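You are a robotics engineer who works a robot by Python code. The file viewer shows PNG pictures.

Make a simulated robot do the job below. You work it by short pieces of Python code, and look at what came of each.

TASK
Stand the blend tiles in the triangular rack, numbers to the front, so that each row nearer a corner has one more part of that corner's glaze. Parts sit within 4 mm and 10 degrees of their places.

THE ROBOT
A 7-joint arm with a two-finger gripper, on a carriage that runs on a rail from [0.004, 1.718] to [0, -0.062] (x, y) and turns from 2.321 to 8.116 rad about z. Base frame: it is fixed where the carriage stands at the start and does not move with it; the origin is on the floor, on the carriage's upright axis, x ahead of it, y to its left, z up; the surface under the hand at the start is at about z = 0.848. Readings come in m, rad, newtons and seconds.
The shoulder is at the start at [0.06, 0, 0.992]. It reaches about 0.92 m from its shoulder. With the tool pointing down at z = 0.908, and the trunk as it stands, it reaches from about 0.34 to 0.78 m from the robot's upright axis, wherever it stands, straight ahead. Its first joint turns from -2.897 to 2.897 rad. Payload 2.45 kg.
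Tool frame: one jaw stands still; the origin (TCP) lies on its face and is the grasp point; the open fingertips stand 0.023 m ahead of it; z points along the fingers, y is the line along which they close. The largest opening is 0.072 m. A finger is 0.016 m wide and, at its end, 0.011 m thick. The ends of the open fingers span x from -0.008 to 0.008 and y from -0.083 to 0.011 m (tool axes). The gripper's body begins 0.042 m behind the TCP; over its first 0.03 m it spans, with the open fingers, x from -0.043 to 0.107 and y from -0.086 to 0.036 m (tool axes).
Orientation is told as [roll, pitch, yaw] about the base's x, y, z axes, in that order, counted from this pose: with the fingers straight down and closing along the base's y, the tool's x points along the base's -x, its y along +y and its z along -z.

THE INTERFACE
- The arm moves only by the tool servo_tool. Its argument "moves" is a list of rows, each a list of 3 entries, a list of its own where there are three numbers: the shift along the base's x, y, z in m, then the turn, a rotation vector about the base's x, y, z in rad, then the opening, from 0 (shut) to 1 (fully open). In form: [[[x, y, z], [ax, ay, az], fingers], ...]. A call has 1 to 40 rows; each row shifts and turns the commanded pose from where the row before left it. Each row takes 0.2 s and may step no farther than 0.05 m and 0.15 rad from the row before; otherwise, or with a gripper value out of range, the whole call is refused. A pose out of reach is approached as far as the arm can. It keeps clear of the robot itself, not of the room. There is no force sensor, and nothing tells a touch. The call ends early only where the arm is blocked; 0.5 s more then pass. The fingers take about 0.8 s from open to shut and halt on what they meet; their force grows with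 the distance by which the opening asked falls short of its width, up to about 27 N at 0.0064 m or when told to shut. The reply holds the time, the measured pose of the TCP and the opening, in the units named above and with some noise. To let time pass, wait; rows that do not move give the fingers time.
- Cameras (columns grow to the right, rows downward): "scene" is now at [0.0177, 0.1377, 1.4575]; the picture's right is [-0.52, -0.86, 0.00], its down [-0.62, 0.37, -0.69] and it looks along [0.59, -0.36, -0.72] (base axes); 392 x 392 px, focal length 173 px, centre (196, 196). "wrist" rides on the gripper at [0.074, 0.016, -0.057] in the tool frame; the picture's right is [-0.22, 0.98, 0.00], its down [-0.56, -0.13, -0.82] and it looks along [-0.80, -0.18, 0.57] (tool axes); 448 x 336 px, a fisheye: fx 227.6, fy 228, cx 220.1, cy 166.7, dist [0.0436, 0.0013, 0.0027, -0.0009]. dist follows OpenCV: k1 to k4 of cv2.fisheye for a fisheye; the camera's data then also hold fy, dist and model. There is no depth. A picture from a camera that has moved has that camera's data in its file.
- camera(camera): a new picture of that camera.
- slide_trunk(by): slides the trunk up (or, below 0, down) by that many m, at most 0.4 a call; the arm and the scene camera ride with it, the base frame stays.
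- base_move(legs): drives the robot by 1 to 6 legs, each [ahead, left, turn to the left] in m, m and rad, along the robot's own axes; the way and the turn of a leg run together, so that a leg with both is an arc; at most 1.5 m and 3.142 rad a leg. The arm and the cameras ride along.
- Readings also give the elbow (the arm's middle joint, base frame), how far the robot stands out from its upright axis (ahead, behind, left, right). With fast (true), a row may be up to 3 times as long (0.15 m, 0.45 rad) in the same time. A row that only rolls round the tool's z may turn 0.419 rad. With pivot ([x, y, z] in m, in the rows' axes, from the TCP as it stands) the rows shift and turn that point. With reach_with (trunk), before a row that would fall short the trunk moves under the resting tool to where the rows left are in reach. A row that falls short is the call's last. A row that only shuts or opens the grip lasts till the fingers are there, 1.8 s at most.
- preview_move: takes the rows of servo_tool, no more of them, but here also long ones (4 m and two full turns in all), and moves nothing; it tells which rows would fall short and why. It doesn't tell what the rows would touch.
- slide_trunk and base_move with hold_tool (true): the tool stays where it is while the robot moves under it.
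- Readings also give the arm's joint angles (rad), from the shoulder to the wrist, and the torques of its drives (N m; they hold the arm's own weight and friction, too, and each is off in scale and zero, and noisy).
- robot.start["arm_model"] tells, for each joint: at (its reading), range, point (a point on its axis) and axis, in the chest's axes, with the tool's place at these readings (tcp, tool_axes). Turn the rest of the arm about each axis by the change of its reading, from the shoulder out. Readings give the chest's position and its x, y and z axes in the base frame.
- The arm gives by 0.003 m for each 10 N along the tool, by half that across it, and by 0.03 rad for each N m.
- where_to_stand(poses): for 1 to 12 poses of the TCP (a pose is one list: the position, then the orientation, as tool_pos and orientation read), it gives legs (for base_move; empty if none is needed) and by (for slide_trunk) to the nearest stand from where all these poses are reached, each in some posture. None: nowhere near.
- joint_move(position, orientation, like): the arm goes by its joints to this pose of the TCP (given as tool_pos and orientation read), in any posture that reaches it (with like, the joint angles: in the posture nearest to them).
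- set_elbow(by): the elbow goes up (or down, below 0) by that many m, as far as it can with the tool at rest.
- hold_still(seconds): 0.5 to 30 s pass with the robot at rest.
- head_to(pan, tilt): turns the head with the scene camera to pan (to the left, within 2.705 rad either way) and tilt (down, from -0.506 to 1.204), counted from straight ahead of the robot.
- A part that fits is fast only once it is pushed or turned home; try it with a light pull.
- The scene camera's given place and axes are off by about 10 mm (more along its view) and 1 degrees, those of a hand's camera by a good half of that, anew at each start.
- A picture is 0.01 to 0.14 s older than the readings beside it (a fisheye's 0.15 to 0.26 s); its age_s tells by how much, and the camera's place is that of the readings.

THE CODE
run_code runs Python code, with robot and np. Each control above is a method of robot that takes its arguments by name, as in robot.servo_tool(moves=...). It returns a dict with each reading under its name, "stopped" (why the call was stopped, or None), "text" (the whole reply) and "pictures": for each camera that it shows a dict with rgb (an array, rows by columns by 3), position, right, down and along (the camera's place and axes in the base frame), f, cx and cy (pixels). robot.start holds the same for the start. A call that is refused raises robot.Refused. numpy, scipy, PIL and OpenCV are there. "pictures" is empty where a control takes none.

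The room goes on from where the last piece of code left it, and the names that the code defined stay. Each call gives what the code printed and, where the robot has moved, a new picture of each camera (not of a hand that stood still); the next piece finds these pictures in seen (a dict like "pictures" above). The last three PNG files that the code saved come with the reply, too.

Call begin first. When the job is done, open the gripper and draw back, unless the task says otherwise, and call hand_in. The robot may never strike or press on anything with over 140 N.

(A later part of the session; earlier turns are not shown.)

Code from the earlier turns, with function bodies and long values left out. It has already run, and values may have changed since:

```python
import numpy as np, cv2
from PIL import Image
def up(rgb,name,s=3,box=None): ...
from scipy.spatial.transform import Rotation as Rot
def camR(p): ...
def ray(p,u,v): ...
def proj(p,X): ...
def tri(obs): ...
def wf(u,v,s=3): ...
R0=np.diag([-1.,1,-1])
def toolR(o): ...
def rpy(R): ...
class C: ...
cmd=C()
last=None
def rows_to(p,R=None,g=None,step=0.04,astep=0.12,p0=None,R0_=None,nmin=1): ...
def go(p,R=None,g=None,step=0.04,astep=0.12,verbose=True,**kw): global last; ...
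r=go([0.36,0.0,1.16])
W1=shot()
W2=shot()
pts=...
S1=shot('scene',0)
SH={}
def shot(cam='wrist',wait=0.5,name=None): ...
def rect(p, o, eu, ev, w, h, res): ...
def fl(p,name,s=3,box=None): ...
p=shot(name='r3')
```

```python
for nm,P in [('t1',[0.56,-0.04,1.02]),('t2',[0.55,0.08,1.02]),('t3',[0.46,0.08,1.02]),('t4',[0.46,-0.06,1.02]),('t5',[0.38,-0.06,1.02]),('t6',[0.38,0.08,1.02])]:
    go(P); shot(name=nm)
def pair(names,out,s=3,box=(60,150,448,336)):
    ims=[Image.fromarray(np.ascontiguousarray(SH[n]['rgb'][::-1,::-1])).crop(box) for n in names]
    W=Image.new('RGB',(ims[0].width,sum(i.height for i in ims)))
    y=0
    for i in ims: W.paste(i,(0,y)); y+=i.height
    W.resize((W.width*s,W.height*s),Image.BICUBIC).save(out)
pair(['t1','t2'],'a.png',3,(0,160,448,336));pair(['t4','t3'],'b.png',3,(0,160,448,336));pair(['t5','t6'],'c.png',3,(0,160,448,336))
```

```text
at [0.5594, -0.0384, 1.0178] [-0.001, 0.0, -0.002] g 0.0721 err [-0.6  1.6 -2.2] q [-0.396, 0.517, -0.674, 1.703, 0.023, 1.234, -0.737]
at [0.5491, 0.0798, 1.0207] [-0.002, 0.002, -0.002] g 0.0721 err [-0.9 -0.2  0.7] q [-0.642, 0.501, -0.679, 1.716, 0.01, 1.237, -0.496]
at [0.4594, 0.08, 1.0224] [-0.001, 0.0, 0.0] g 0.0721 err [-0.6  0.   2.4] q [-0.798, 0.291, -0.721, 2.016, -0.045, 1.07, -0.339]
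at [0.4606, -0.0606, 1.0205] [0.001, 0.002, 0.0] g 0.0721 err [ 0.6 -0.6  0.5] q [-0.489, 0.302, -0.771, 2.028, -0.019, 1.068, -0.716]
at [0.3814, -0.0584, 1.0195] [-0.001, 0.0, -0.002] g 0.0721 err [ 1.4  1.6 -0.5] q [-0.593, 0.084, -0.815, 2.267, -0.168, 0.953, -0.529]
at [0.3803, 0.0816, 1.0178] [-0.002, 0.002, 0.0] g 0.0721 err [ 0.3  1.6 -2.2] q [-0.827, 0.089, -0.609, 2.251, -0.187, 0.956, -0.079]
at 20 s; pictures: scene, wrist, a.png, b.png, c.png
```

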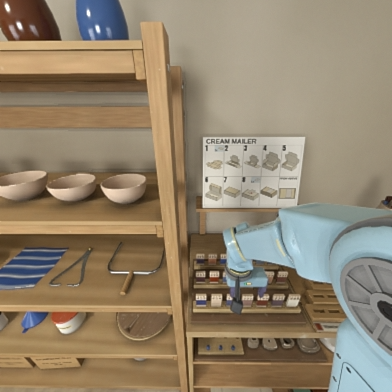

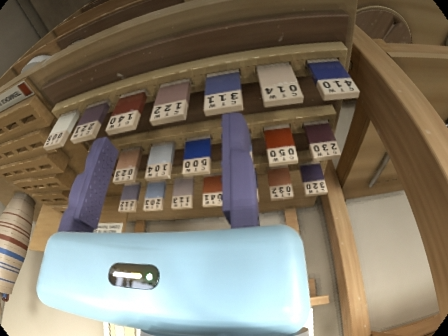

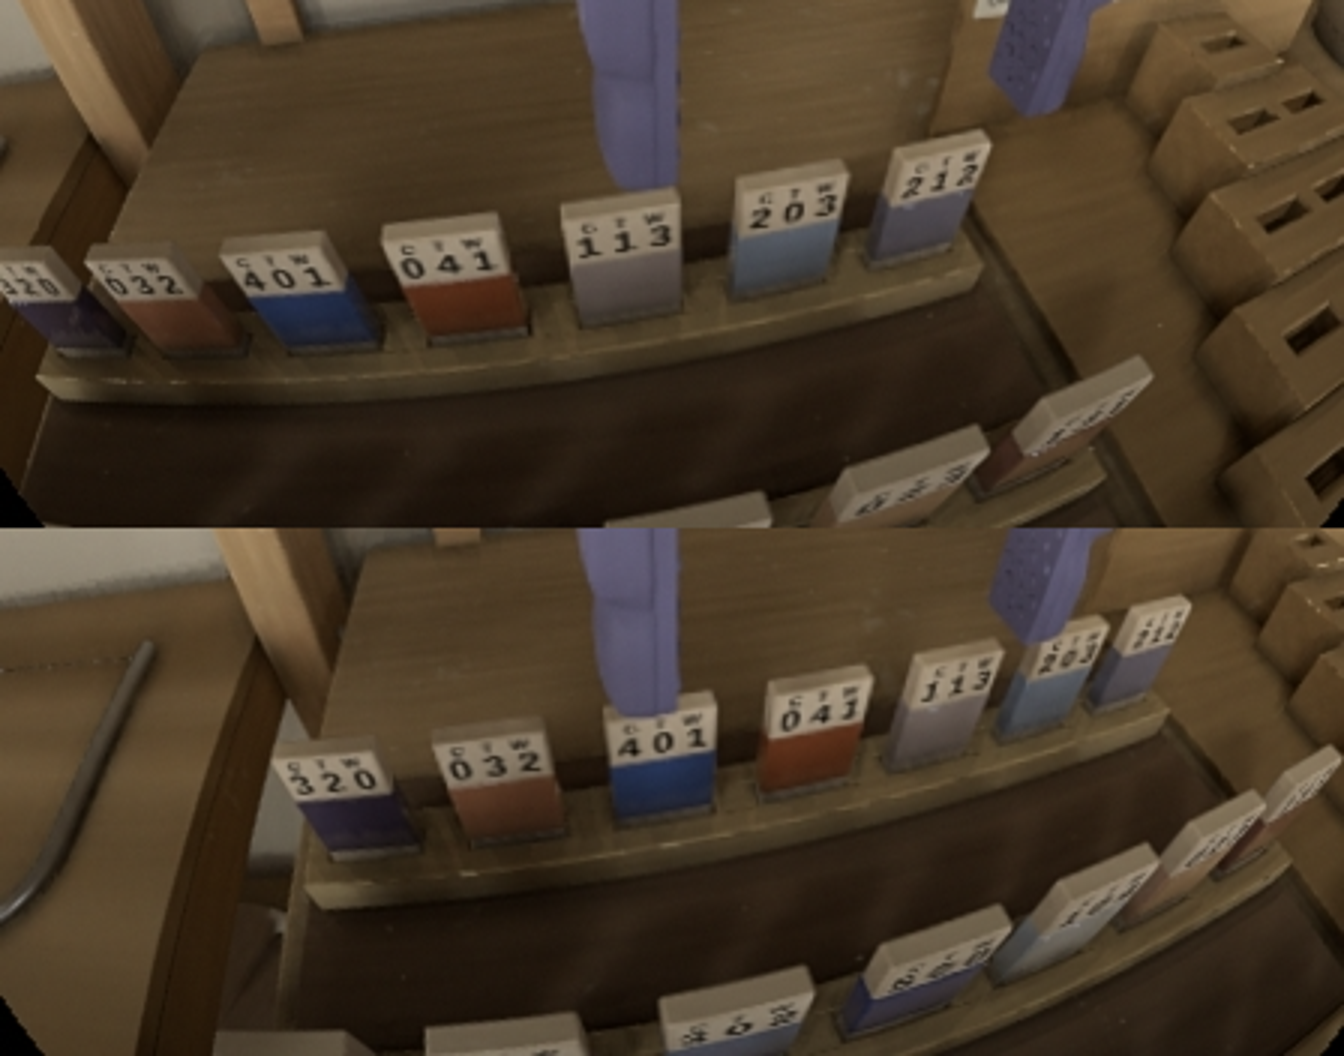

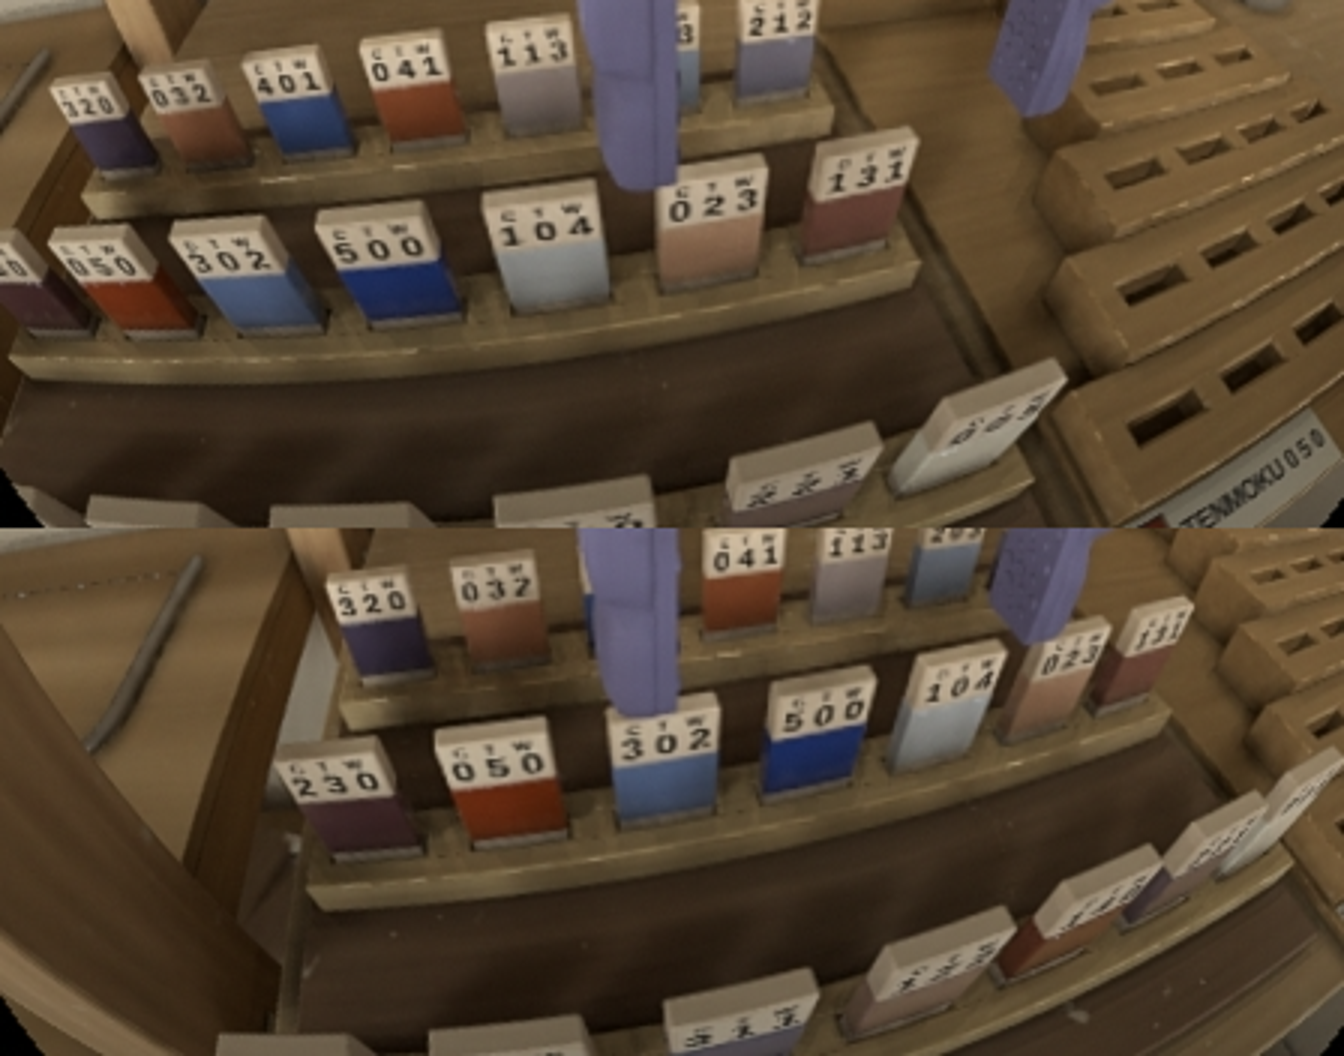

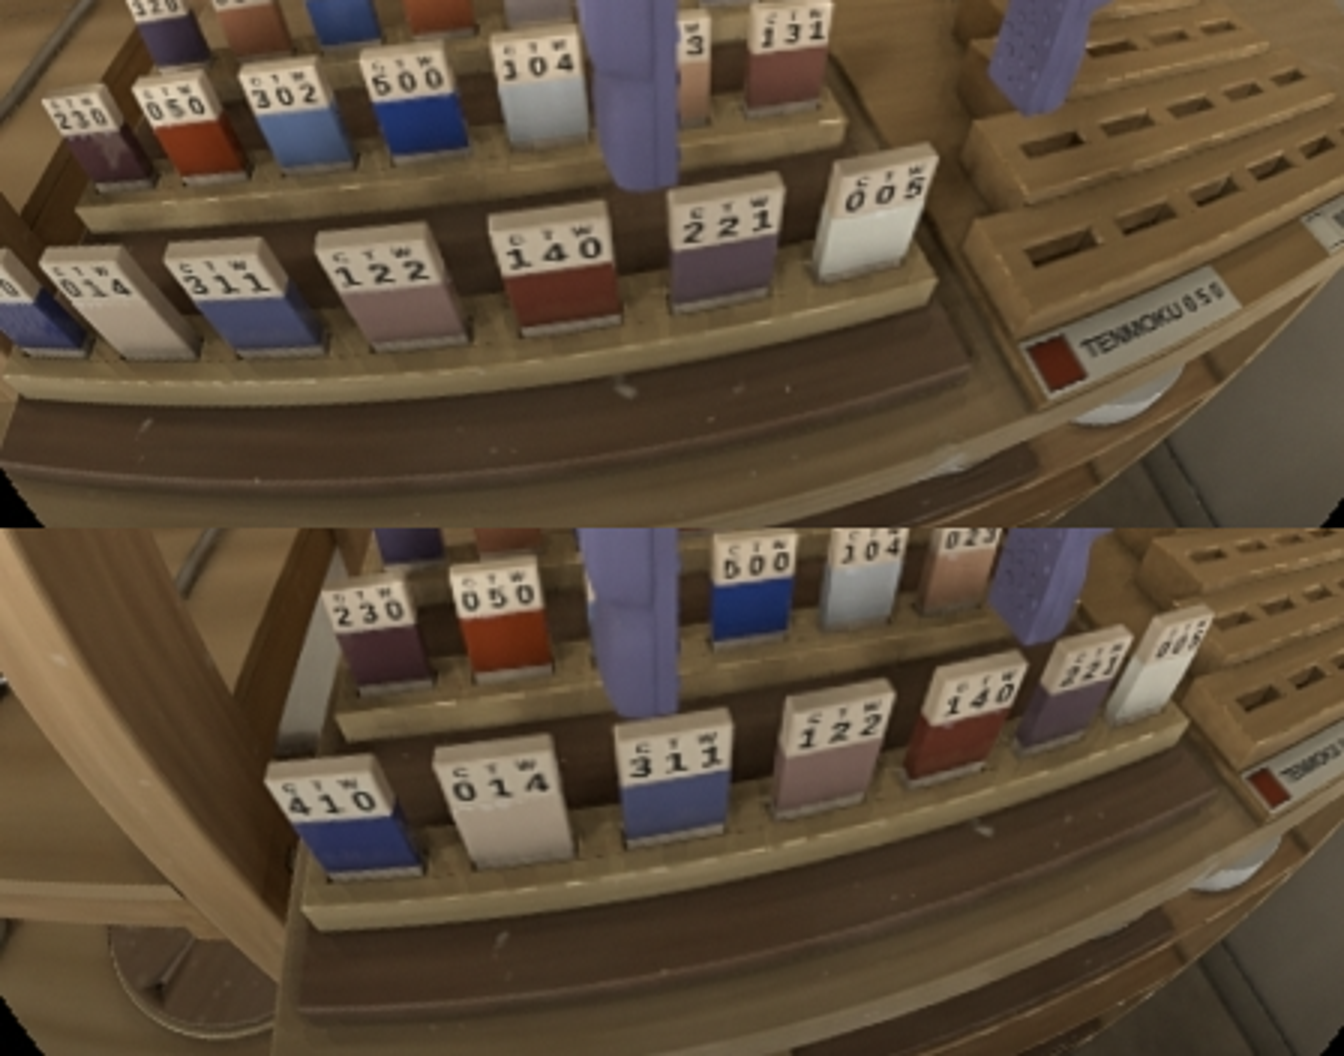

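```python
tray=[['410','014','311','122','140','221','005'],['230','050','302','500','104','023','131'],['320','032','401','041','113','203','212']]
assert len(set(sum(tray,[])))==21 and all(sum(map(int,t))==5 for t in sum(tray,[]))
go([0.42,0.0,1.05])
L=[('c1',[0.43,-0.02,1.03],[0,0,0.6]),('c2',[0.45,-0.04,1.03],[0,0,-0.5]),('c3',[0.45,-0.04,1.04],[0.3,0,0]),('c4',[0.45,-0.04,1.05],[-0.3,0,0]),('c5',[0.44,-0.04,1.03],[0,0.35,0]),('c6',[0.46,-0.1,1.05],[0,-0.25,0.2]),
('c7',[0.48,-0.15,1.03],[0,0,1.2]),('c8',[0.5,-0.15,1.03],[0,0,-0.8])]
for nm,P,o in L:
    go(P,toolR(o)); shot(name=nm)
def grid(names,out,nc=2,s=1.5):
    ims=[np.ascontiguousarray(SH[n]['rgb'][::-1,::-1]) for n in names]
    while len(ims)%nc: ims.append(ims[0]*0)
    up(np.vstack([np.hstack(ims[i:i+nc]) for i in range(0,len(ims),nc)]),out,s)
grid([l[0] for l in L],'a.png',3,1)
```

```text
at [0.4195, 0.0005, 1.0488] [0.001, 0.002, 0.0] g 0.0721 err [-0.5  0.5 -1.2] q [-0.728, 0.129, -0.792, 2.117, -0.182, 1.098, -0.426]
at [0.4292, -0.0188, 1.029] [0.006, 0.002, 0.601] g 0.0721 err [-0.8  1.2 -1. ] q [-0.56, 0.185, -0.689, 2.115, -0.129, 1.047, -1.101]
at [0.4504, -0.0401, 1.0295] [0.002, -0.001, -0.503] g 0.0721 err [ 0.4 -0.1 -0.5] q [-0.667, 0.284, -0.916, 2.053, -0.012, 1.091, -0.194]
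at [0.4497, -0.0399, 1.0398] [0.296, -0.002, 0.002] g 0.0721 err [-0.3  0.1 -0.2] q [-0.356, 0.258, -0.698, 2.021, 0.155, 1.274, -0.974]
at [0.4487, -0.0389, 1.0501] [-0.297, -0.004, 0.001] g 0.0721 err [-1.3  1.1  0.1] q [-0.796, 0.244, -0.888, 2.039, -0.428, 1.082, -0.286]
at [0.4389, -0.0393, 1.0313] [0.005, 0.349, 0.003] g 0.0721 err [-1.1  0.7  1.3] q [-0.489, 0.394, -0.747, 1.906, -0.265, 1.538, -0.799]
at [0.4606, -0.0996, 1.0496] [-0.001, -0.251, 0.199] g 0.0721 err [ 0.6  0.4 -0.4] q [-0.347, 0.164, -0.719, 2.089, 0.129, 0.864, -1.019]
at [0.4797, -0.1487, 1.0306] [0.002, -0.004, 1.203] g 0.0721 err [-0.3  1.3  0.6] q [-0.086, 0.347, -0.545, 1.88, -0.094, 1.145, -2.07]
at [0.4997, -0.1507, 1.0292] [-0.002, -0.007, -0.803] g 0.0721 err [-0.3 -0.7 -0.8] q [-0.433, 0.557, -1.082, 1.819, 0.185, 1.297, -0.407]
at 41 s; pictures: scene, wrist, a.png
```

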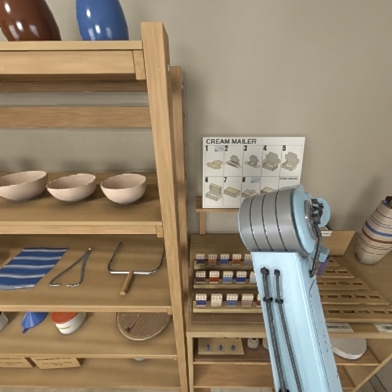

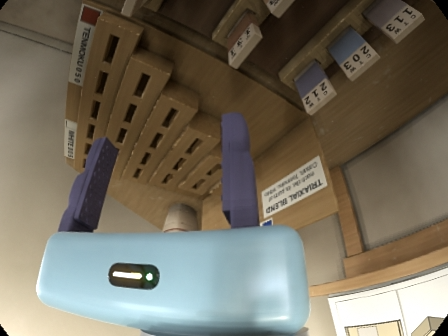

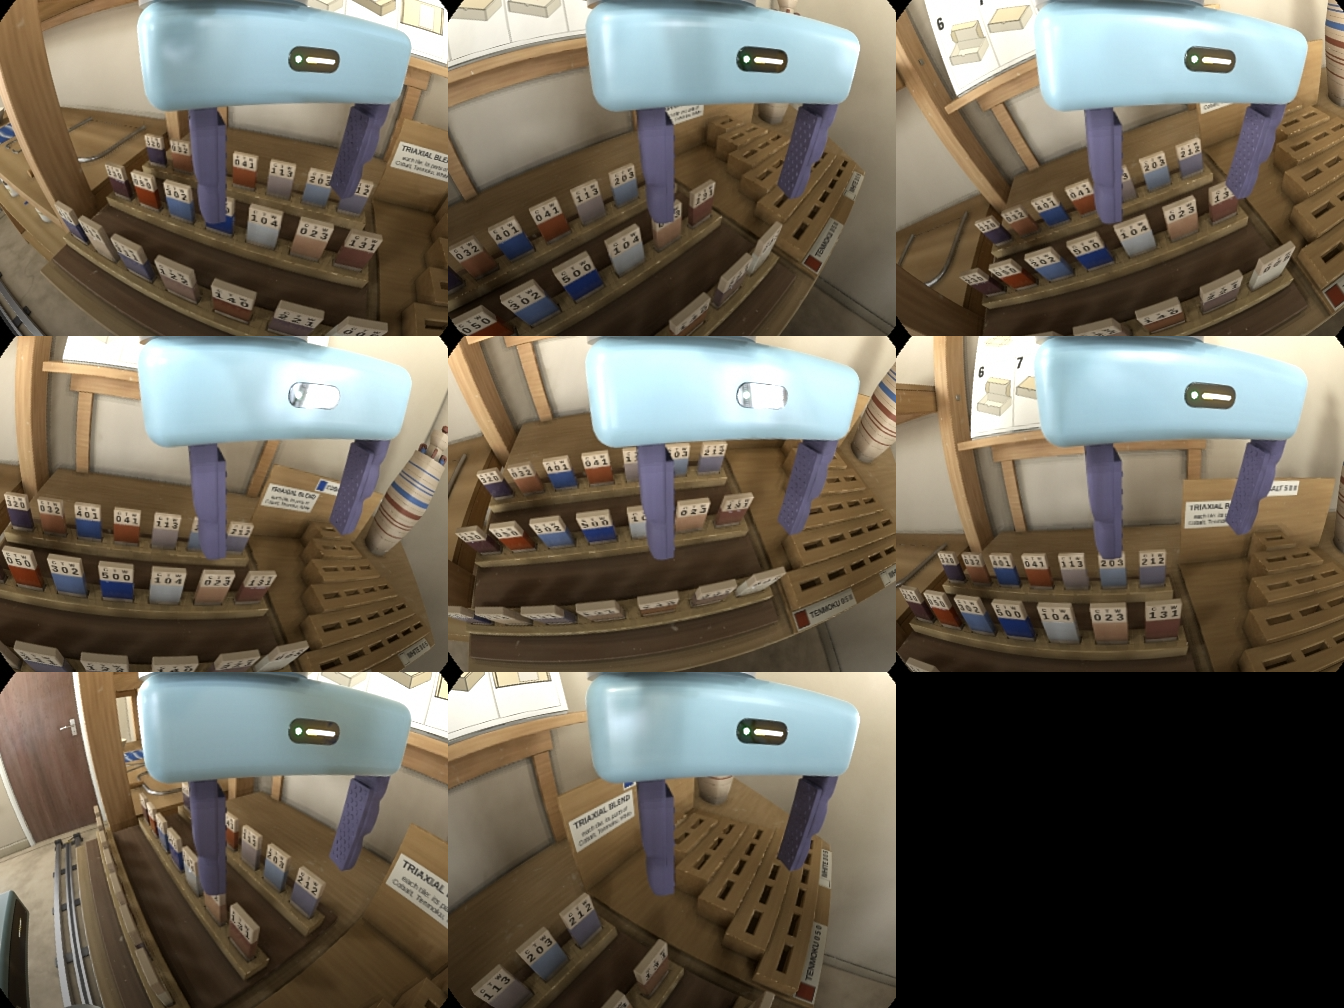

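```python
go([0.46,-0.25,1.04],toolR([0,0,0]))
L2=[('d1',[0.46,-0.27,1.0],[0,0,0]),('d2',[0.42,-0.36,0.98],[0,0,0]),('d3',[0.40,-0.44,0.98],[0,0,0]),('d4',[0.50,-0.40,1.0],[0,0,0.5]),('d5',[0.50,-0.33,1.0],[0,0.45,0]),('d6',[0.58,-0.32,1.03],[0,0.3,0]),('d7',[0.60,-0.33,1.03],[0,0,0]),('d8',[0.44,-0.27,1.0],[0,0.45,-0.3]),('d9',[0.40,-0.24,0.99],[0,0,0])]
for nm,P,o in L2:
    go(P,toolR(o)); shot(name=nm)
grid([l[0] for l in L2],'a.png',3,1)
```

```text
at [0.4599, -0.2503, 1.0402] [-0.001, 0.003, 0.003] g 0.0721 err [-0.1 -0.3  0.2] q [-0.044, 0.463, -0.826, 1.77, 0.024, 1.269, -1.267]
at [0.4608, -0.271, 0.9996] [0.002, 0.004, -0.001] g 0.0721 err [ 0.8 -1.  -0.4] q [0.04, 0.536, -0.78, 1.791, 0.115, 1.176, -1.316]
at [0.4196, -0.3596, 0.9777] [0.002, 0.004, 0.001] g 0.0721 err [-0.4  0.4 -2.3] q [0.283, 0.611, -0.74, 1.726, 0.155, 1.169, -1.52]
at [0.399, -0.4391, 0.979] [0.002, 0.004, 0.001] g 0.0721 err [-1.   0.9 -1. ] q [0.476, 0.703, -0.707, 1.543, 0.138, 1.276, -1.658]
at [0.4998, -0.3989, 0.9996] [-0.001, 0.003, 0.501] g 0.0721 err [-0.2  1.1 -0.4] q [0.421, 0.737, -0.564, 1.333, -0.002, 1.398, -1.915]
at [0.5002, -0.3303, 0.9994] [-0.005, 0.453, -0.002] g 0.0721 err [ 0.2 -0.3 -0.6] q [0.162, 0.873, -0.803, 1.253, -0.34, 1.854, -1.484]
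at [0.5799, -0.3181, 1.0294] [0.001, 0.302, 0.005] g 0.0721 err [-0.1  1.9 -0.6] q [0.227, 0.937, -0.726, 0.918, -0.335, 2.051, -1.478]
at [0.601, -0.3308, 1.0312] [0.004, 0.006, 0.0] g 0.0721 err [ 1.  -0.8  1.2] q [0.229, 0.862, -0.726, 1.054, 0.026, 1.682, -1.363]
at [0.4403, -0.2687, 0.9972] [0.001, 0.449, -0.301] g 0.0721 err [ 0.3  1.3 -2.8] q [0.028, 0.73, -0.876, 1.597, -0.234, 1.745, -1.208]
at [0.4015, -0.2391, 0.9887] [0.002, 0.002, 0.001] g 0.0721 err [ 1.5  0.9 -1.3] q [-0.077, 0.419, -0.876, 2.037, 0.145, 1.023, -1.307]
at 58 s; pictures: scene, wrist, a.png
```

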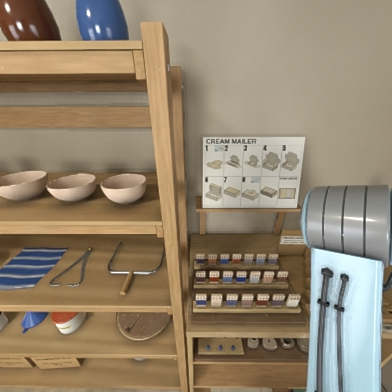

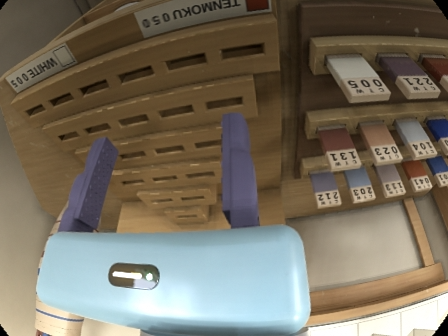

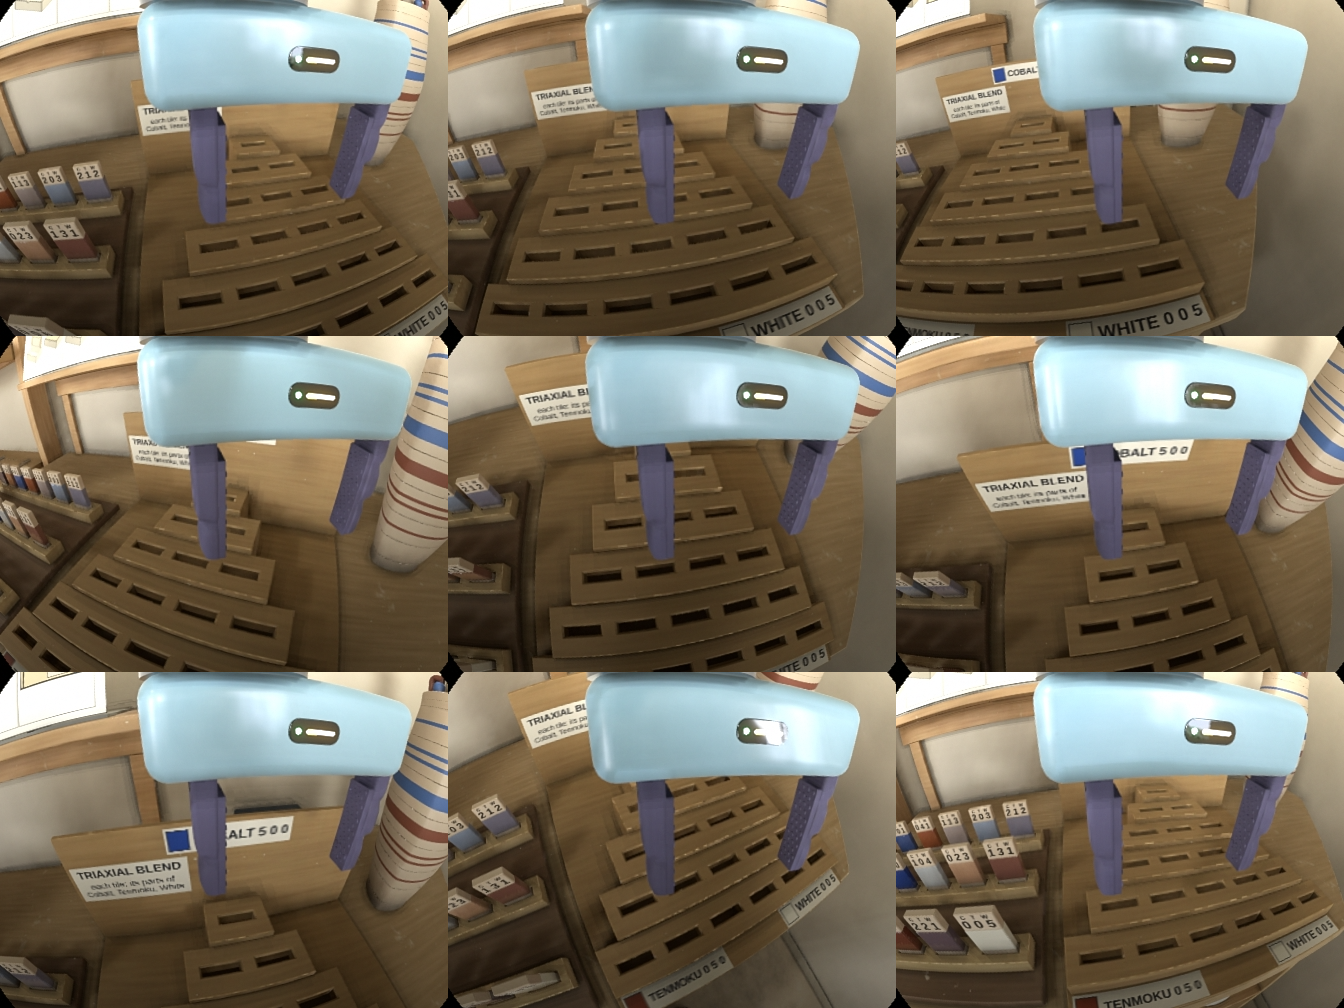

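```python
import pickle
pickle.dump(SH,open('SH.pkl','wb'))
ts=[];Rs=[]
for n,p in SH.items():
    Rt=toolR(p['orientation']); t=Rt.T@(p['position']-np.array(p['tool_pos'])); Rc=Rt.T@camR(p)
    ts.append(t);Rs.append(Rc)
ts=np.array(ts); print(ts.mean(0),ts.std(0))
Rm=Rot.from_matrix(np.array(Rs)).mean(); print(Rm.as_matrix(), (Rot.from_matrix(np.array(Rs))*Rm.inv()).as_rotvec().std(0))
Tn=ts.mean(0);Rn=Rm.as_matrix()
ims=[rect(SH[n],[0.522,0.21,0.945],[0,-1,0],[0,0,-1],0.40,0.09,0.0003) for n in ['t3','t4','t5','t6']]
Image.fromarray(np.vstack(ims)).save('a.png')
ims=[rect(SH[n],[0.61,-0.19,0.876],[0,-1,0],[-1,0,0],0.32,0.22,0.0005) for n in ['d1','d2','d5','d8']]
g=lambda im:np.clip(im.astype(float)*2,0,255).astype(np.uint8)
Image.fromarray(g(np.vstack([np.hstack(ims[:2]),np.hstack(ims[2:])]))).save('b.png')
```

```text
[ 0.07363129  0.01615722 -0.05649507] [0.00076581 0.00077856 0.00074607]
[[-2.17486113e-01 -5.59251698e-01 -7.99960830e-01]
 [ 9.76063340e-01 -1.24933099e-01 -1.78022684e-01]
 [-3.82097392e-04 -8.19529901e-01  5.73036294e-01]] [0.00153256 0.00149779 0.00101382]
at 58 s; pictures: a.png, b.png
```

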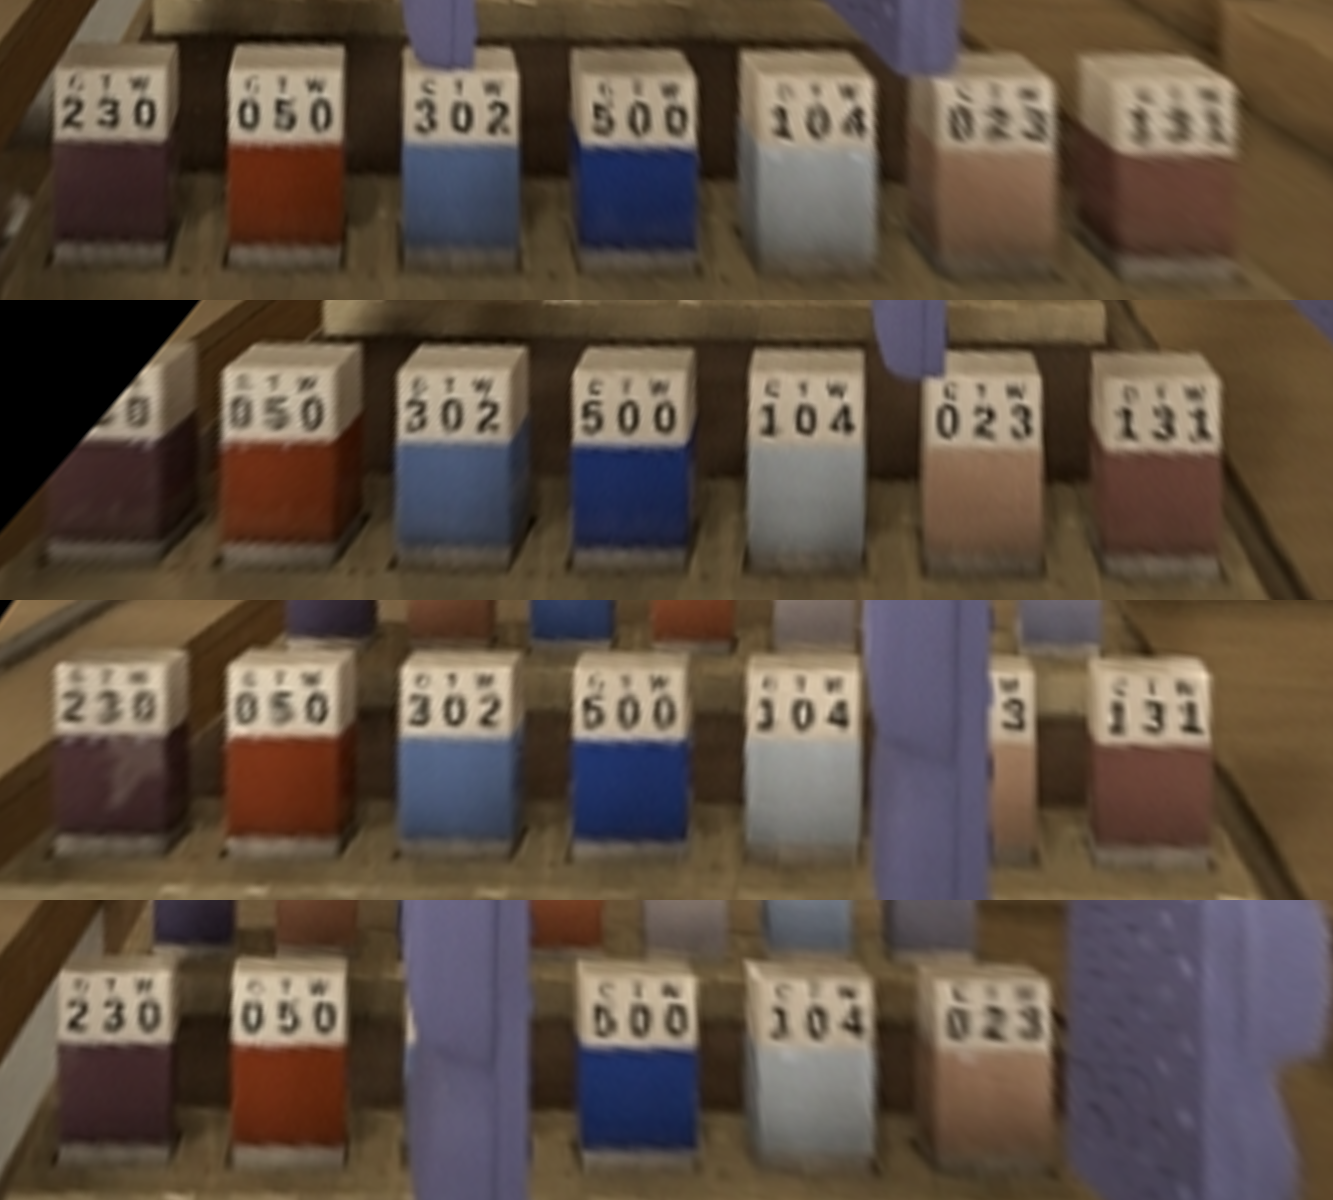

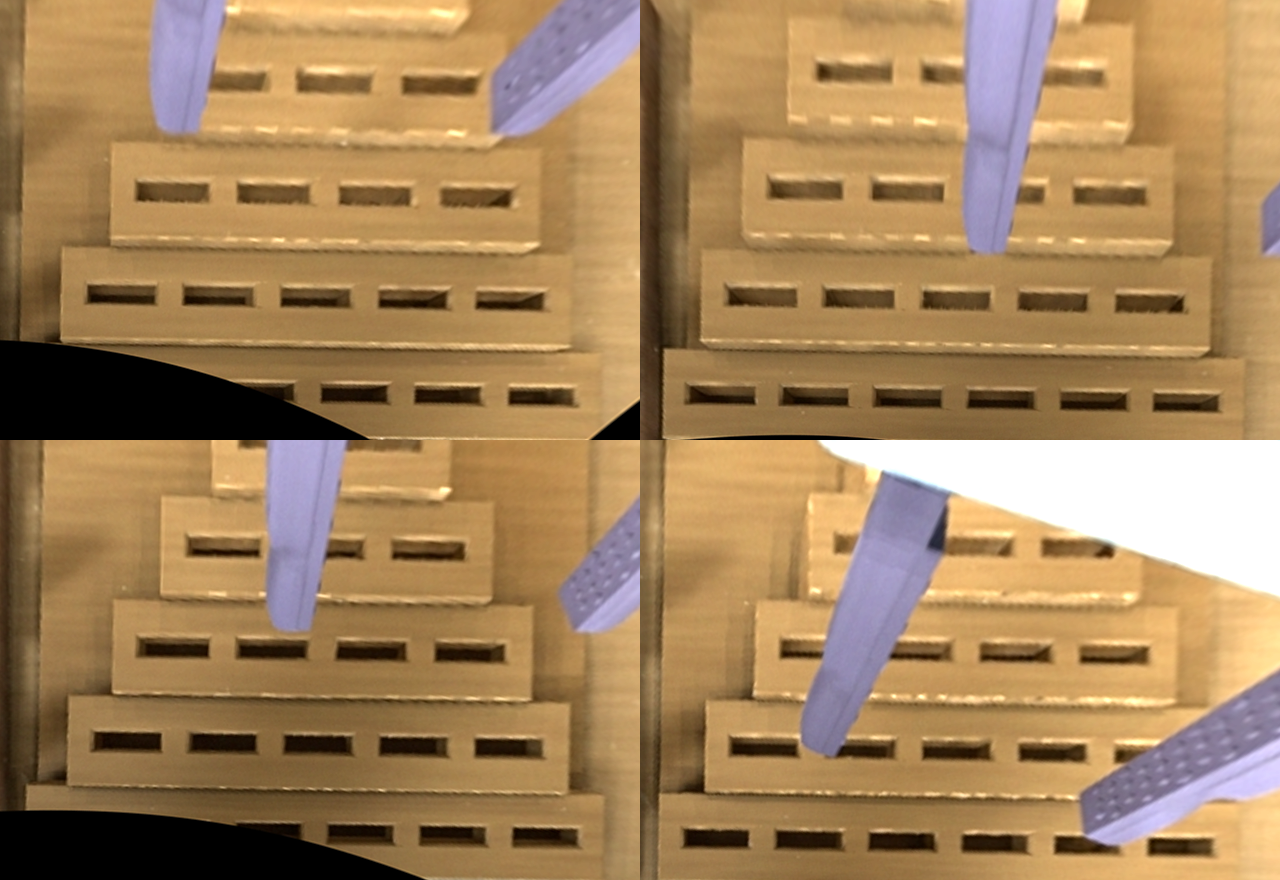

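```python
P=[];Q=[];T=[];J=[]
for i in range(12):
    r=robot.camera(camera='wrist'); p=r['pictures']['wrist']; P.append(np.r_[p['position'],p['along'],p['right']])
    h=robot.hold_still(seconds=0.5); T.append(np.r_[h['tool_pos'],h['orientation']]); J.append(h['joint angles'])
print(r.keys(), r['text'])
np.set_printoptions(suppress=True,linewidth=160,precision=5)
print(np.array(P)); print(np.array(T)); print(np.array(J))
```

```text
dict_keys(['stopped', 'text', 'taken', 'pictures']) taken
[[ 0.3283 -0.2223  1.0466  0.7966 -0.1764 -0.5782  0.2167  0.9762  0.0006]
 [ 0.3284 -0.2223  1.0466  0.7964 -0.1765 -0.5785  0.2168  0.9762  0.0006]
 [ 0.3283 -0.2223  1.0466  0.7964 -0.1765 -0.5785  0.2168  0.9762  0.0006]
 [ 0.3283 -0.2223  1.0466  0.7964 -0.1765 -0.5785  0.2168  0.9762  0.0006]
 [ 0.3283 -0.2223  1.0466  0.7964 -0.1765 -0.5785  0.2168  0.9762  0.0006]
 [ 0.3283 -0.2223  1.0466  0.7964 -0.1765 -0.5785  0.2168  0.9762  0.0006]
 [ 0.3283 -0.2223  1.0466  0.7964 -0.1765 -0.5785  0.2168  0.9762  0.0006]
 [ 0.3283 -0.2223  1.0466  0.7964 -0.1765 -0.5785  0.2168  0.9762  0.0006]
 [ 0.3283 -0.2223  1.0466  0.7964 -0.1765 -0.5785  0.2168  0.9762  0.0006]
 [ 0.3283 -0.2223  1.0466  0.7965 -0.1765 -0.5785  0.2168  0.9762  0.0006]
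 [ 0.3283 -0.2223  1.0466  0.7964 -0.1765 -0.5785  0.2168  0.9762  0.0006]
 [ 0.3283 -0.2223  1.0466  0.7964 -0.1765 -0.5785  0.2168  0.9762  0.0006]]
[[ 0.4013 -0.2395  0.9889  0.002   0.004  -0.001 ]
 [ 0.4013 -0.2394  0.9889  0.002   0.004  -0.001 ]
 [ 0.4013 -0.2395  0.9889  0.002   0.004  -0.001 ]
 [ 0.4013 -0.2394  0.9889  0.002   0.004  -0.001 ]
 [ 0.4013 -0.2395  0.9889  0.002   0.004  -0.001 ]
 [ 0.4013 -0.2395  0.9889  0.002   0.004  -0.001 ]
 [ 0.4013 -0.2394  0.9889  0.002   0.004  -0.001 ]
 [ 0.4013 -0.2394  0.9889  0.002   0.004  -0.001 ]
 [ 0.4013 -0.2395  0.9889  0.002   0.004  -0.001 ]
 [ 0.4013 -0.2395  0.9889  0.002   0.004  -0.001 ]
 [ 0.4013 -0.2395  0.9889  0.002   0.004  -0.001 ]
 [ 0.4013 -0.2395  0.9889  0.002   0.004  -0.001 ]]
[[-0.077  0.421 -0.876  2.037  0.143  1.025 -1.307]
 [-0.077  0.421 -0.876  2.037  0.143  1.025 -1.307]
 [-0.077  0.421 -0.876  2.037  0.143  1.025 -1.307]
 [-0.077  0.421 -0.876  2.037  0.143  1.025 -1.307]
 [-0.077  0.421 -0.876  2.037  0.143  1.025 -1.307]
 [-0.077  0.421 -0.876  2.037  0.143  1.025 -1.307]
 [-0.077  0.421 -0.876  2.037  0.143  1.025 -1.307]
 [-0.077  0.421 -0.876  2.037  0.143  1.025 -1.307]
 [-0.077  0.421 -0.876  2.037  0.143  1.025 -1.307]
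 [-0.077  0.421 -0.876  2.037  0.143  1.025 -1.307]
 [-0.077  0.421 -0.876  2.037  0.143  1.025 -1.307]
 [-0.077  0.421 -0.876  2.037  0.143  1.025 -1.307]]
at 64 s; pictures: scene, wrist
```

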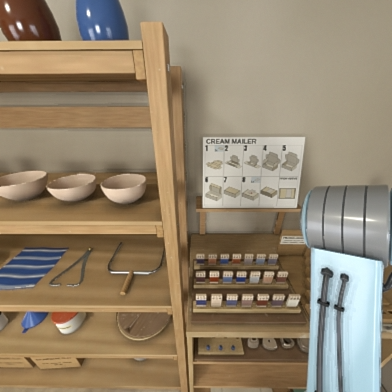

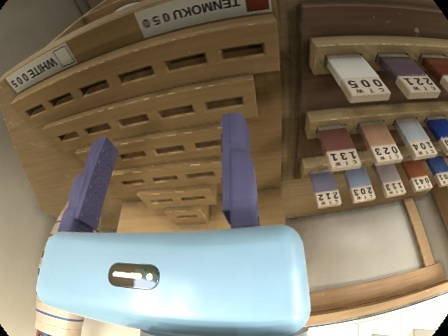

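```python
from scipy.optimize import least_squares
SH['w1']=W1; SH['w2']=W2
# static mask of gripper (open)
m=np.zeros((336,448),np.uint8)
def P3(l): return np.array([wf(*a) for a in l],np.float32).round().astype(np.int32)
cv2.fillPoly(m,[P3([(405,0),(405,100),(430,310),(490,345),(560,340),(585,640),(615,680),(690,680),(690,330),(1045,320),(980,550),(1030,605),(1080,590),(1180,320),(1215,300),(1245,120),(1200,70),(930,0)])],1)
yy,xx=np.mgrid[:336,:448]
m[np.hypot(xx-220,yy-167)>245]=1; m[:3]=1;m[-3:]=1;m[:,:3]=1;m[:,-3:]=1
GM=cv2.dilate(m,np.ones((3,3),np.uint8))
def gray(im): return im.astype(np.float32)@np.array([.3,.5,.2],np.float32)
def patch(p,c,eu,ev,w,h,res,img=None):
    nu,nv=int(round(w/res))//2,int(round(h/res))//2
    U,V=np.meshgrid(np.arange(-nu,nu+1)*res,np.arange(-nv,nv+1)*res)
    X=np.asarray(c)+U[...,None]*np.asarray(eu)+V[...,None]*np.asarray(ev)
    uv=proj(p,X).astype(np.float32)
    return cv2.remap(gray(p['rgb']) if img is None else img,uv[...,0],uv[...,1],cv2.INTER_CUBIC),uv
def vis(uv,M=None):
    M=GM if M is None else M
    u=np.round(uv[...,0]).astype(int);v=np.round(uv[...,1]).astype(int)
    if u.min()<0 or v.min()<0 or u.max()>447 or v.max()>335: return False
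    return not M[v,u].any()
def pres(uv,res):
    a=uv.shape[0]//2;b=uv.shape[1]//2
    Jm=np.array([uv[a,b+1]-uv[a,b],uv[a+1,b]-uv[a,b]])/res
    return 1/np.linalg.svd(Jm)[1][1]
def match(big,t):
    r=cv2.matchTemplate(big,t,cv2.TM_CCOEFF_NORMED); i,j=np.unravel_index(r.argmax(),r.shape)
    if i in(0,r.shape[0]-1) or j in(0,r.shape[1]-1): return None
    f=lambda a,b,c:(a-c)/(2*(a-2*b+c))
    return j+f(*r[i,j-1:j+2])-(r.shape[1]-1)/2, i+f(*r[i-1:i+2,j])-(r.shape[0]-1)/2, r[i,j]
EU=np.array([0,-1.,0]);EV=np.array([0,0,-1.])
F={}
for i in range(3):
    for j in range(7):
        F[tray[i][j]]=dict(c=np.array([0.432+0.09*i,0.176-0.052*j,0.9135]),eu=EU,ev=EV,w=0.028,h=0.02)
F['signA']=dict(c=np.array([0.696,-0.225,0.945]),eu=EU,ev=EV,w=0.05,h=0.03)
F['signB']=dict(c=np.array([0.696,-0.27,0.945]),eu=EU,ev=EV,w=0.05,h=0.03)
F['signC']=dict(c=np.array([0.696,-0.32,0.975]),eu=EU,ev=EV,w=0.05,h=0.02)
F['signD']=dict(c=np.array([0.696,-0.38,0.975]),eu=EU,ev=EV,w=0.05,h=0.02)
def corr(p,x):
    q=dict(p); Rc=camR(p); q['position']=p['position']+Rc@x[:3]; R2=Rc@Rot.from_rotvec(x[3:6]).as_matrix()
    q['right'],q['down'],q['along']=R2.T; return q
def collect(F,cams,sr=0.005,res=0.0003,thr=0.8,maxres=0.0016):
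    obs=[]
    for k,f in F.items():
        cand=[]
        for n,p in cams.items():
            t,uv=patch(p,f['c'],f['eu'],f['ev'],f['w'],f['h'],res)
            nrm=np.cross(f['ev'],f['eu']); d=p['position']-f['c']; d/=np.linalg.norm(d)
            if vis(uv,p.get('mask')) and d@nrm>0.3 and pres(uv,res)<maxres: cand.append((pres(uv,res),n,t))
        cand.sort(key=lambda a:a[0])
        if len(cand)<3: continue
        t=cv2.GaussianBlur(cand[0][2],(0,0),1.5)
        for _,n,_ in cand:
            big,_uv=patch(cams[n],f['c'],f['eu'],f['ev'],f['w']+2*sr,f['h']+2*sr,res)
            mm=match(cv2.GaussianBlur(big,(0,0),1.0),t)
            if mm and mm[2]>thr: obs.append((k,n,proj(cams[n],f['c']+res*(mm[0]*f['eu']+mm[1]*f['ev'])),mm[2]))
    return obs
def fromtool(p):
    q=dict(p); Rt=toolR(p['orientation']); q['position']=np.array(p['tool_pos'])+Rt@Tn; q['right'],q['down'],q['along']=(Rt@Rn).T; return q
def BA(obs,base,F,x0=np.zeros(6)):
    keys=sorted({o[0] for o in obs}); ki={k:i for i,k in enumerate(keys)}
    by={}
    for o in obs: by.setdefault(o[1],[]).append(o)
    def res(x):
        X=x[6:].reshape(-1,3);out=[]
        for n,l in by.items():
            out.append((proj(corr(base[n],x[:6]),X[[ki[o[0]] for o in l]])-np.array([o[2] for o in l])).ravel())
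        out.append(x[:3]/0.02); out.append((X-np.array([F[k]['c'] for k in keys])).ravel()/0.1)
        return np.concatenate(out)
    s=least_squares(res,np.r_[x0,np.ravel([F[k]['c'] for k in keys])],loss='soft_l1',f_scale=0.4,x_scale=0.001)
    r=res(s.x)[:2*len(obs)]; cov=np.linalg.inv(s.jac.T@s.jac)*np.var(r)
    i=0;per={}
    for n,l in by.items(): per[n]=(len(l),np.round(r[i:i+2*len(l)].reshape(-1,2).mean(0),2),np.round(np.sqrt((r[i:i+2*len(l)]**2).mean()),2)); i+=2*len(l)
    return s.x[:6],{k:s.x[6:].reshape(-1,3)[ki[k]] for k in keys},np.sqrt((r**2).mean()),np.sqrt(np.diag(cov))[:6],per
base={n:p for n,p in SH.items() if p['tool_pos'] is not None}
obs=collect(F,base); print(len(obs))
x,X,rms,sd,per=BA(obs,base,F); print(x,rms,sd)
x2,X2,rms2,sd2,per2=BA(obs,{n:fromtool(p) for n,p in base.items()},F); print(x2,rms2,sd2)
for n in per: print(n,per[n],per2[n])
```

```text
14
[-0.00306 -0.00107 -0.00505  0.01258  0.01124  0.00875] 0.11436376692842454 [0.00198 0.001   0.00118 0.00224 0.00209 0.00154]
[ 0.00336  0.00711 -0.01784  0.00417  0.00257 -0.01054] 0.10445915531362993 [0.00184 0.00099 0.00157 0.00239 0.0022  0.00221]
c2 (2, array([-0.01, -0.  ]), np.float64(0.01)) (2, array([-0.01, -0.  ]), np.float64(0.01))
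t6 (1, array([0.03, 0.02]), np.float64(0.03)) (1, array([0.03, 0.02]), np.float64(0.03))
t4 (2, array([-0.05,  0.02]), np.float64(0.06)) (2, array([-0.01, -0.  ]), np.float64(0.01))
c1 (1, array([0., 0.]), np.float64(0.0)) (1, array([ 0., -0.]), np.float64(0.0))
d9 (1, array([ 0.07, -0.51]), np.float64(0.36)) (1, array([ 0.45, -0.05]), np.float64(0.32))
c6 (1, array([-0.11,  0.08]), np.float64(0.1)) (1, array([-0.1 , -0.11]), np.float64(0.1))
d1 (1, array([0.04, 0.22]), np.float64(0.16)) (1, array([-0.22,  0.17]), np.float64(0.19))
t1 (1, array([ 0.07, -0.03]), np.float64(0.06)) (1, array([0.01, 0.  ]), np.float64(0.01))
c8 (1, array([-0.,  0.]), np.float64(0.0)) (1, array([-0.,  0.]), np.float64(0.0))
r3 (1, array([ 0.03, -0.07]), np.float64(0.05)) (1, array([0.  , 0.01]), np.float64(0.01))
d8 (1, array([-0.01,  0.09]), np.float64(0.07)) (1, array([-0.01, -0.01]), np.float64(0.01))
d7 (1, array([-0.,  0.]), np.float64(0.0)) (1, array([-0., -0.]), np.float64(0.0))
at 64 s; pictures: none, as the robot has not moved
```

```python
print(obs)
rowsI=[]
for k in ['104','113','122']:
    f=F[k]; l=[]
    for n,p in base.items():
        t,uv=patch(p,f['c'],f['eu'],f['ev'],f['w']+0.01,f['h']+0.01,0.0003)
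        if vis(uv): l.append(t); print(k,n,round(pres(uv,0.0003),5),end='; ')
    l=(l+[l[0]*0]*10)[:10]; rowsI.append(np.hstack(l))
Image.fromarray(np.clip(np.vstack(rowsI),0,255).astype(np.uint8)).save('a.png')
Image.fromarray((base['t4']['rgb']*(1-0.6*GM[...,None])).astype(np.uint8)).save('b.png')
```

```text
[('500', 'c2', array([326.83248,  63.23774]), np.float32(0.99758947)), ('500', 't6', array([199.5115 , 167.30718]), np.float32(0.8370626)), ('104', 't4', array([265.92501, 101.268  ]), np.float32(0.9974662)), ('023', 'c1', array([125.79295, 105.13599]), np.float32(0.99852943)), ('131', 'd9', array([341.79561, 156.89586]), np.float32(0.99642026)), ('131', 'c6', array([177.75668,  58.07563]), np.float32(0.9555479)), ('131', 'd1', array([382.58393, 102.73226]), np.float32(0.9585519)), ('041', 'c2', array([354.4071 , 121.74749]), np.float32(0.9987298)), ('113', 't1', array([240.26947,  97.56337]), np.float32(0.99707985)), ('113', 't4', array([270.89469, 160.22711]), np.float32(0.9520443)), ('212', 'c8', array([326.8866 ,  91.93547]), np.float32(0.9983141)), ('signA', 'r3', array([176.5705 , 162.20773]), np.float32(0.9983912)), ('signA', 'd8', array([353.43171, 288.13988]), np.float32(0.9489898)), ('signB', 'd7', array([303.3028 , 139.16706]), np.float32(0.9985433))]
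104 r1 0.00262; 104 t2 0.004; 104 t6 0.00179; 104 c1 0.0015; 104 c2 0.00159; 104 c4 0.00165; 104 c6 0.0016; 104 d9 0.00182; 113 r1 0.00238; 113 r2 0.00237; 113 r3 0.00213; 113 t3 0.00182; 113 t6 0.00193; 113 c1 0.0016; 113 c2 0.00154; 113 c4 0.00166; 113 c6 0.00166; 113 c7 0.00234; 113 d1 0.00206; 113 d4 0.00439; 113 d9 0.00187; 122 t3 0.0032; 122 t5 0.00151; 122 t6 0.00164; 122 c1 0.00234; 122 c5 0.00404; 122 c7 0.05409;
at 64 s; pictures: a.png, b.png
```

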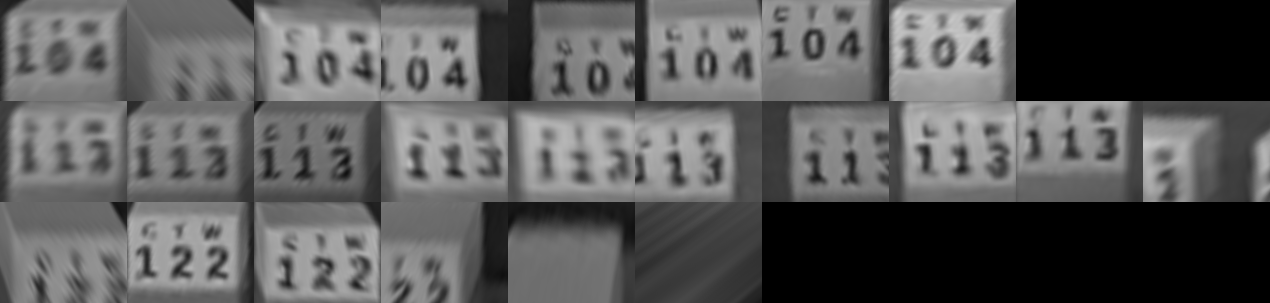

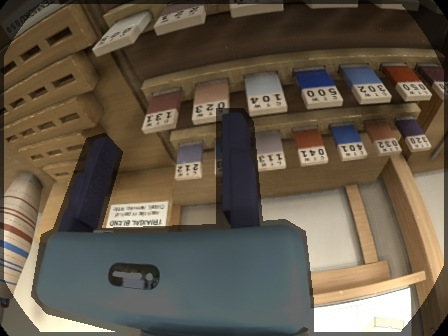

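```python
def collect(F,cams,sr=0.005,res=0.0003,thr=0.8,maxres=0.003,pref=None):
    obs=[]
    for k,f in F.items():
        cand=[]
        for n,p in cams.items():
            t,uv=patch(p,f['c'],f['eu'],f['ev'],f['w'],f['h'],res)
            nrm=np.cross(f['ev'],f['eu']); d=p['position']-f['c']; d/=np.linalg.norm(d)
            if vis(uv,p.get('mask')) and d@nrm>0.3 and pres(uv,res)<maxres: cand.append((pres(uv,res)+(0.01 if pref and n[0] not in pref else 0),n,t))
        cand.sort(key=lambda a:a[0])
        if len(cand)<3: continue
        t=cv2.GaussianBlur(cand[0][2],(0,0),1.5)
        for _,n,_ in cand:
            big,_uv=patch(cams[n],f['c'],f['eu'],f['ev'],f['w']+2*sr,f['h']+2*sr,res)
            mm=match(cv2.GaussianBlur(big,(0,0),1.0),t)
            if mm and mm[2]>thr: obs.append((k,n,proj(cams[n],f['c']+res*(mm[0]*f['eu']+mm[1]*f['ev'])),mm[2]))
    return obs
obs=collect(F,base,sr=0.012,pref='tr'); print(len(obs))
x,X,rms,sd,per=BA(obs,base,F); print(x,rms,sd)
x2,X2,rms2,sd2,per2=BA(obs,{n:fromtool(p) for n,p in base.items()},F); print(x2,rms2,sd2)
for n in per: print(n,per[n],per2[n])
for k in X: print(k,X[k])
```

```text
156
[-0.00171  0.00018 -0.01537 -0.00042  0.0018  -0.00558] 0.45684082677843557 [0.00044 0.00055 0.00035 0.00132 0.00108 0.00063]
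[-0.00174  0.00091 -0.01588  0.00371  0.00047 -0.00886] 0.5628966818984074 [0.00055 0.00076 0.00051 0.00181 0.00127 0.0008 ]
t5 (14, array([-0.64, -0.17]), np.float64(0.62)) (14, array([ 0.12, -0.57]), np.float64(0.5))
t6 (12, array([0.3 , 0.59]), np.float64(0.51)) (12, array([-0.02,  0.27]), np.float64(0.26))
c1 (9, array([0.13, 0.37]), np.float64(0.33)) (9, array([-0.12,  0.11]), np.float64(0.26))
r1 (8, array([0.85, 0.08]), np.float64(0.68)) (8, array([-0.42,  1.51]), np.float64(1.16))
d9 (7, array([-0.63, -0.52]), np.float64(0.61)) (7, array([ 0.76, -0.04]), np.float64(0.56))
t3 (9, array([-0.  , -0.48]), np.float64(0.36)) (9, array([ 0.46, -0.19]), np.float64(0.4))
c3 (10, array([-0.06, -0.04]), np.float64(0.16)) (10, array([0.  , 0.55]), np.float64(0.44))
t4 (11, array([ 0.07, -0.16]), np.float64(0.21)) (11, array([ 0.52, -0.12]), np.float64(0.41))
c4 (14, array([-0.37,  0.25]), np.float64(0.37)) (14, array([-0.76,  0.29]), np.float64(0.7))
c6 (12, array([ 0.27, -0.17]), np.float64(0.25)) (12, array([-0.16, -1.27]), np.float64(0.94))
c2 (7, array([0.27, 0.16]), np.float64(0.24)) (7, array([-0.33, -0.3 ]), np.float64(0.33))
d1 (4, array([0.12, 0.03]), np.float64(0.1)) (4, array([ 0.2 , -0.16]), np.float64(0.2))
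t2 (5, array([0.02, 0.13]), np.float64(0.18)) (5, array([-0.55,  0.07]), np.float64(0.44))
c5 (3, array([-0.56,  1.21]), np.float64(0.94)) (3, array([-0.63, -0.33]), np.float64(0.51))
t1 (6, array([ 0.29, -0.28]), np.float64(0.33)) (6, array([ 0.19, -0.14]), np.float64(0.28))
r3 (5, array([-0.75, -0.87]), np.float64(0.87)) (5, array([0.4 , 0.55]), np.float64(0.52))
r2 (4, array([0.06, 0.04]), np.float64(0.12)) (4, array([-0.17,  0.28]), np.float64(0.26))
c8 (2, array([0.33, 0.76]), np.float64(0.59)) (2, array([-0.05,  0.68]), np.float64(0.49))
d8 (2, array([-0.19, -0.49]), np.float64(0.43)) (2, array([-0.55,  0.89]), np.float64(0.74))
d2 (2, array([-1.22,  0.21]), np.float64(0.88)) (2, array([-0.03,  0.21]), np.float64(0.19))
d5 (2, array([0.38, 0.39]), np.float64(0.44)) (2, array([ 0.07, -0.1 ]), np.float64(0.1))
d4 (1, array([ 0.31, -0.59]), np.float64(0.47)) (1, array([ 0.65, -0.27]), np.float64(0.5))
d7 (2, array([0.45, 0.08]), np.float64(0.37)) (2, array([ 0.36, -0.95]), np.float64(0.74))
d6 (2, array([-0.72,  0.53]), np.float64(0.64)) (2, array([-0.69, -0.01]), np.float64(0.52))
d3 (3, array([0.01, 0.03]), np.float64(0.07)) (3, array([ 0.4 , -0.11]), np.float64(0.36))
005 [ 0.41731 -0.13307  0.92612]
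023 [ 0.50677 -0.07891  0.92597]
032 [0.59637 0.12461 0.92589]
041 [0.59662 0.02052 0.92517]
050 [0.50618 0.12558 0.926  ]
104 [ 0.50623 -0.03121  0.92595]
113 [ 0.5964  -0.03042  0.92597]
122 [0.41626 0.01899 0.92445]
131 [ 0.5063  -0.13478  0.92521]
140 [ 0.41629 -0.0324   0.92494]
203 [ 0.5961  -0.0812   0.92666]
212 [ 0.59625 -0.1324   0.92494]
230 [0.50654 0.17699 0.92545]
302 [0.50611 0.07165 0.92369]
320 [0.59594 0.17556 0.92561]
401 [0.59748 0.07256 0.92386]
500 [0.50603 0.01976 0.9242 ]
signA [ 0.67514 -0.22008  0.95954]
signB [ 0.67483 -0.26225  0.96022]
signC [ 0.67399 -0.31265  0.98983]
at 64 s; pictures: none, as the robot has not moved
```

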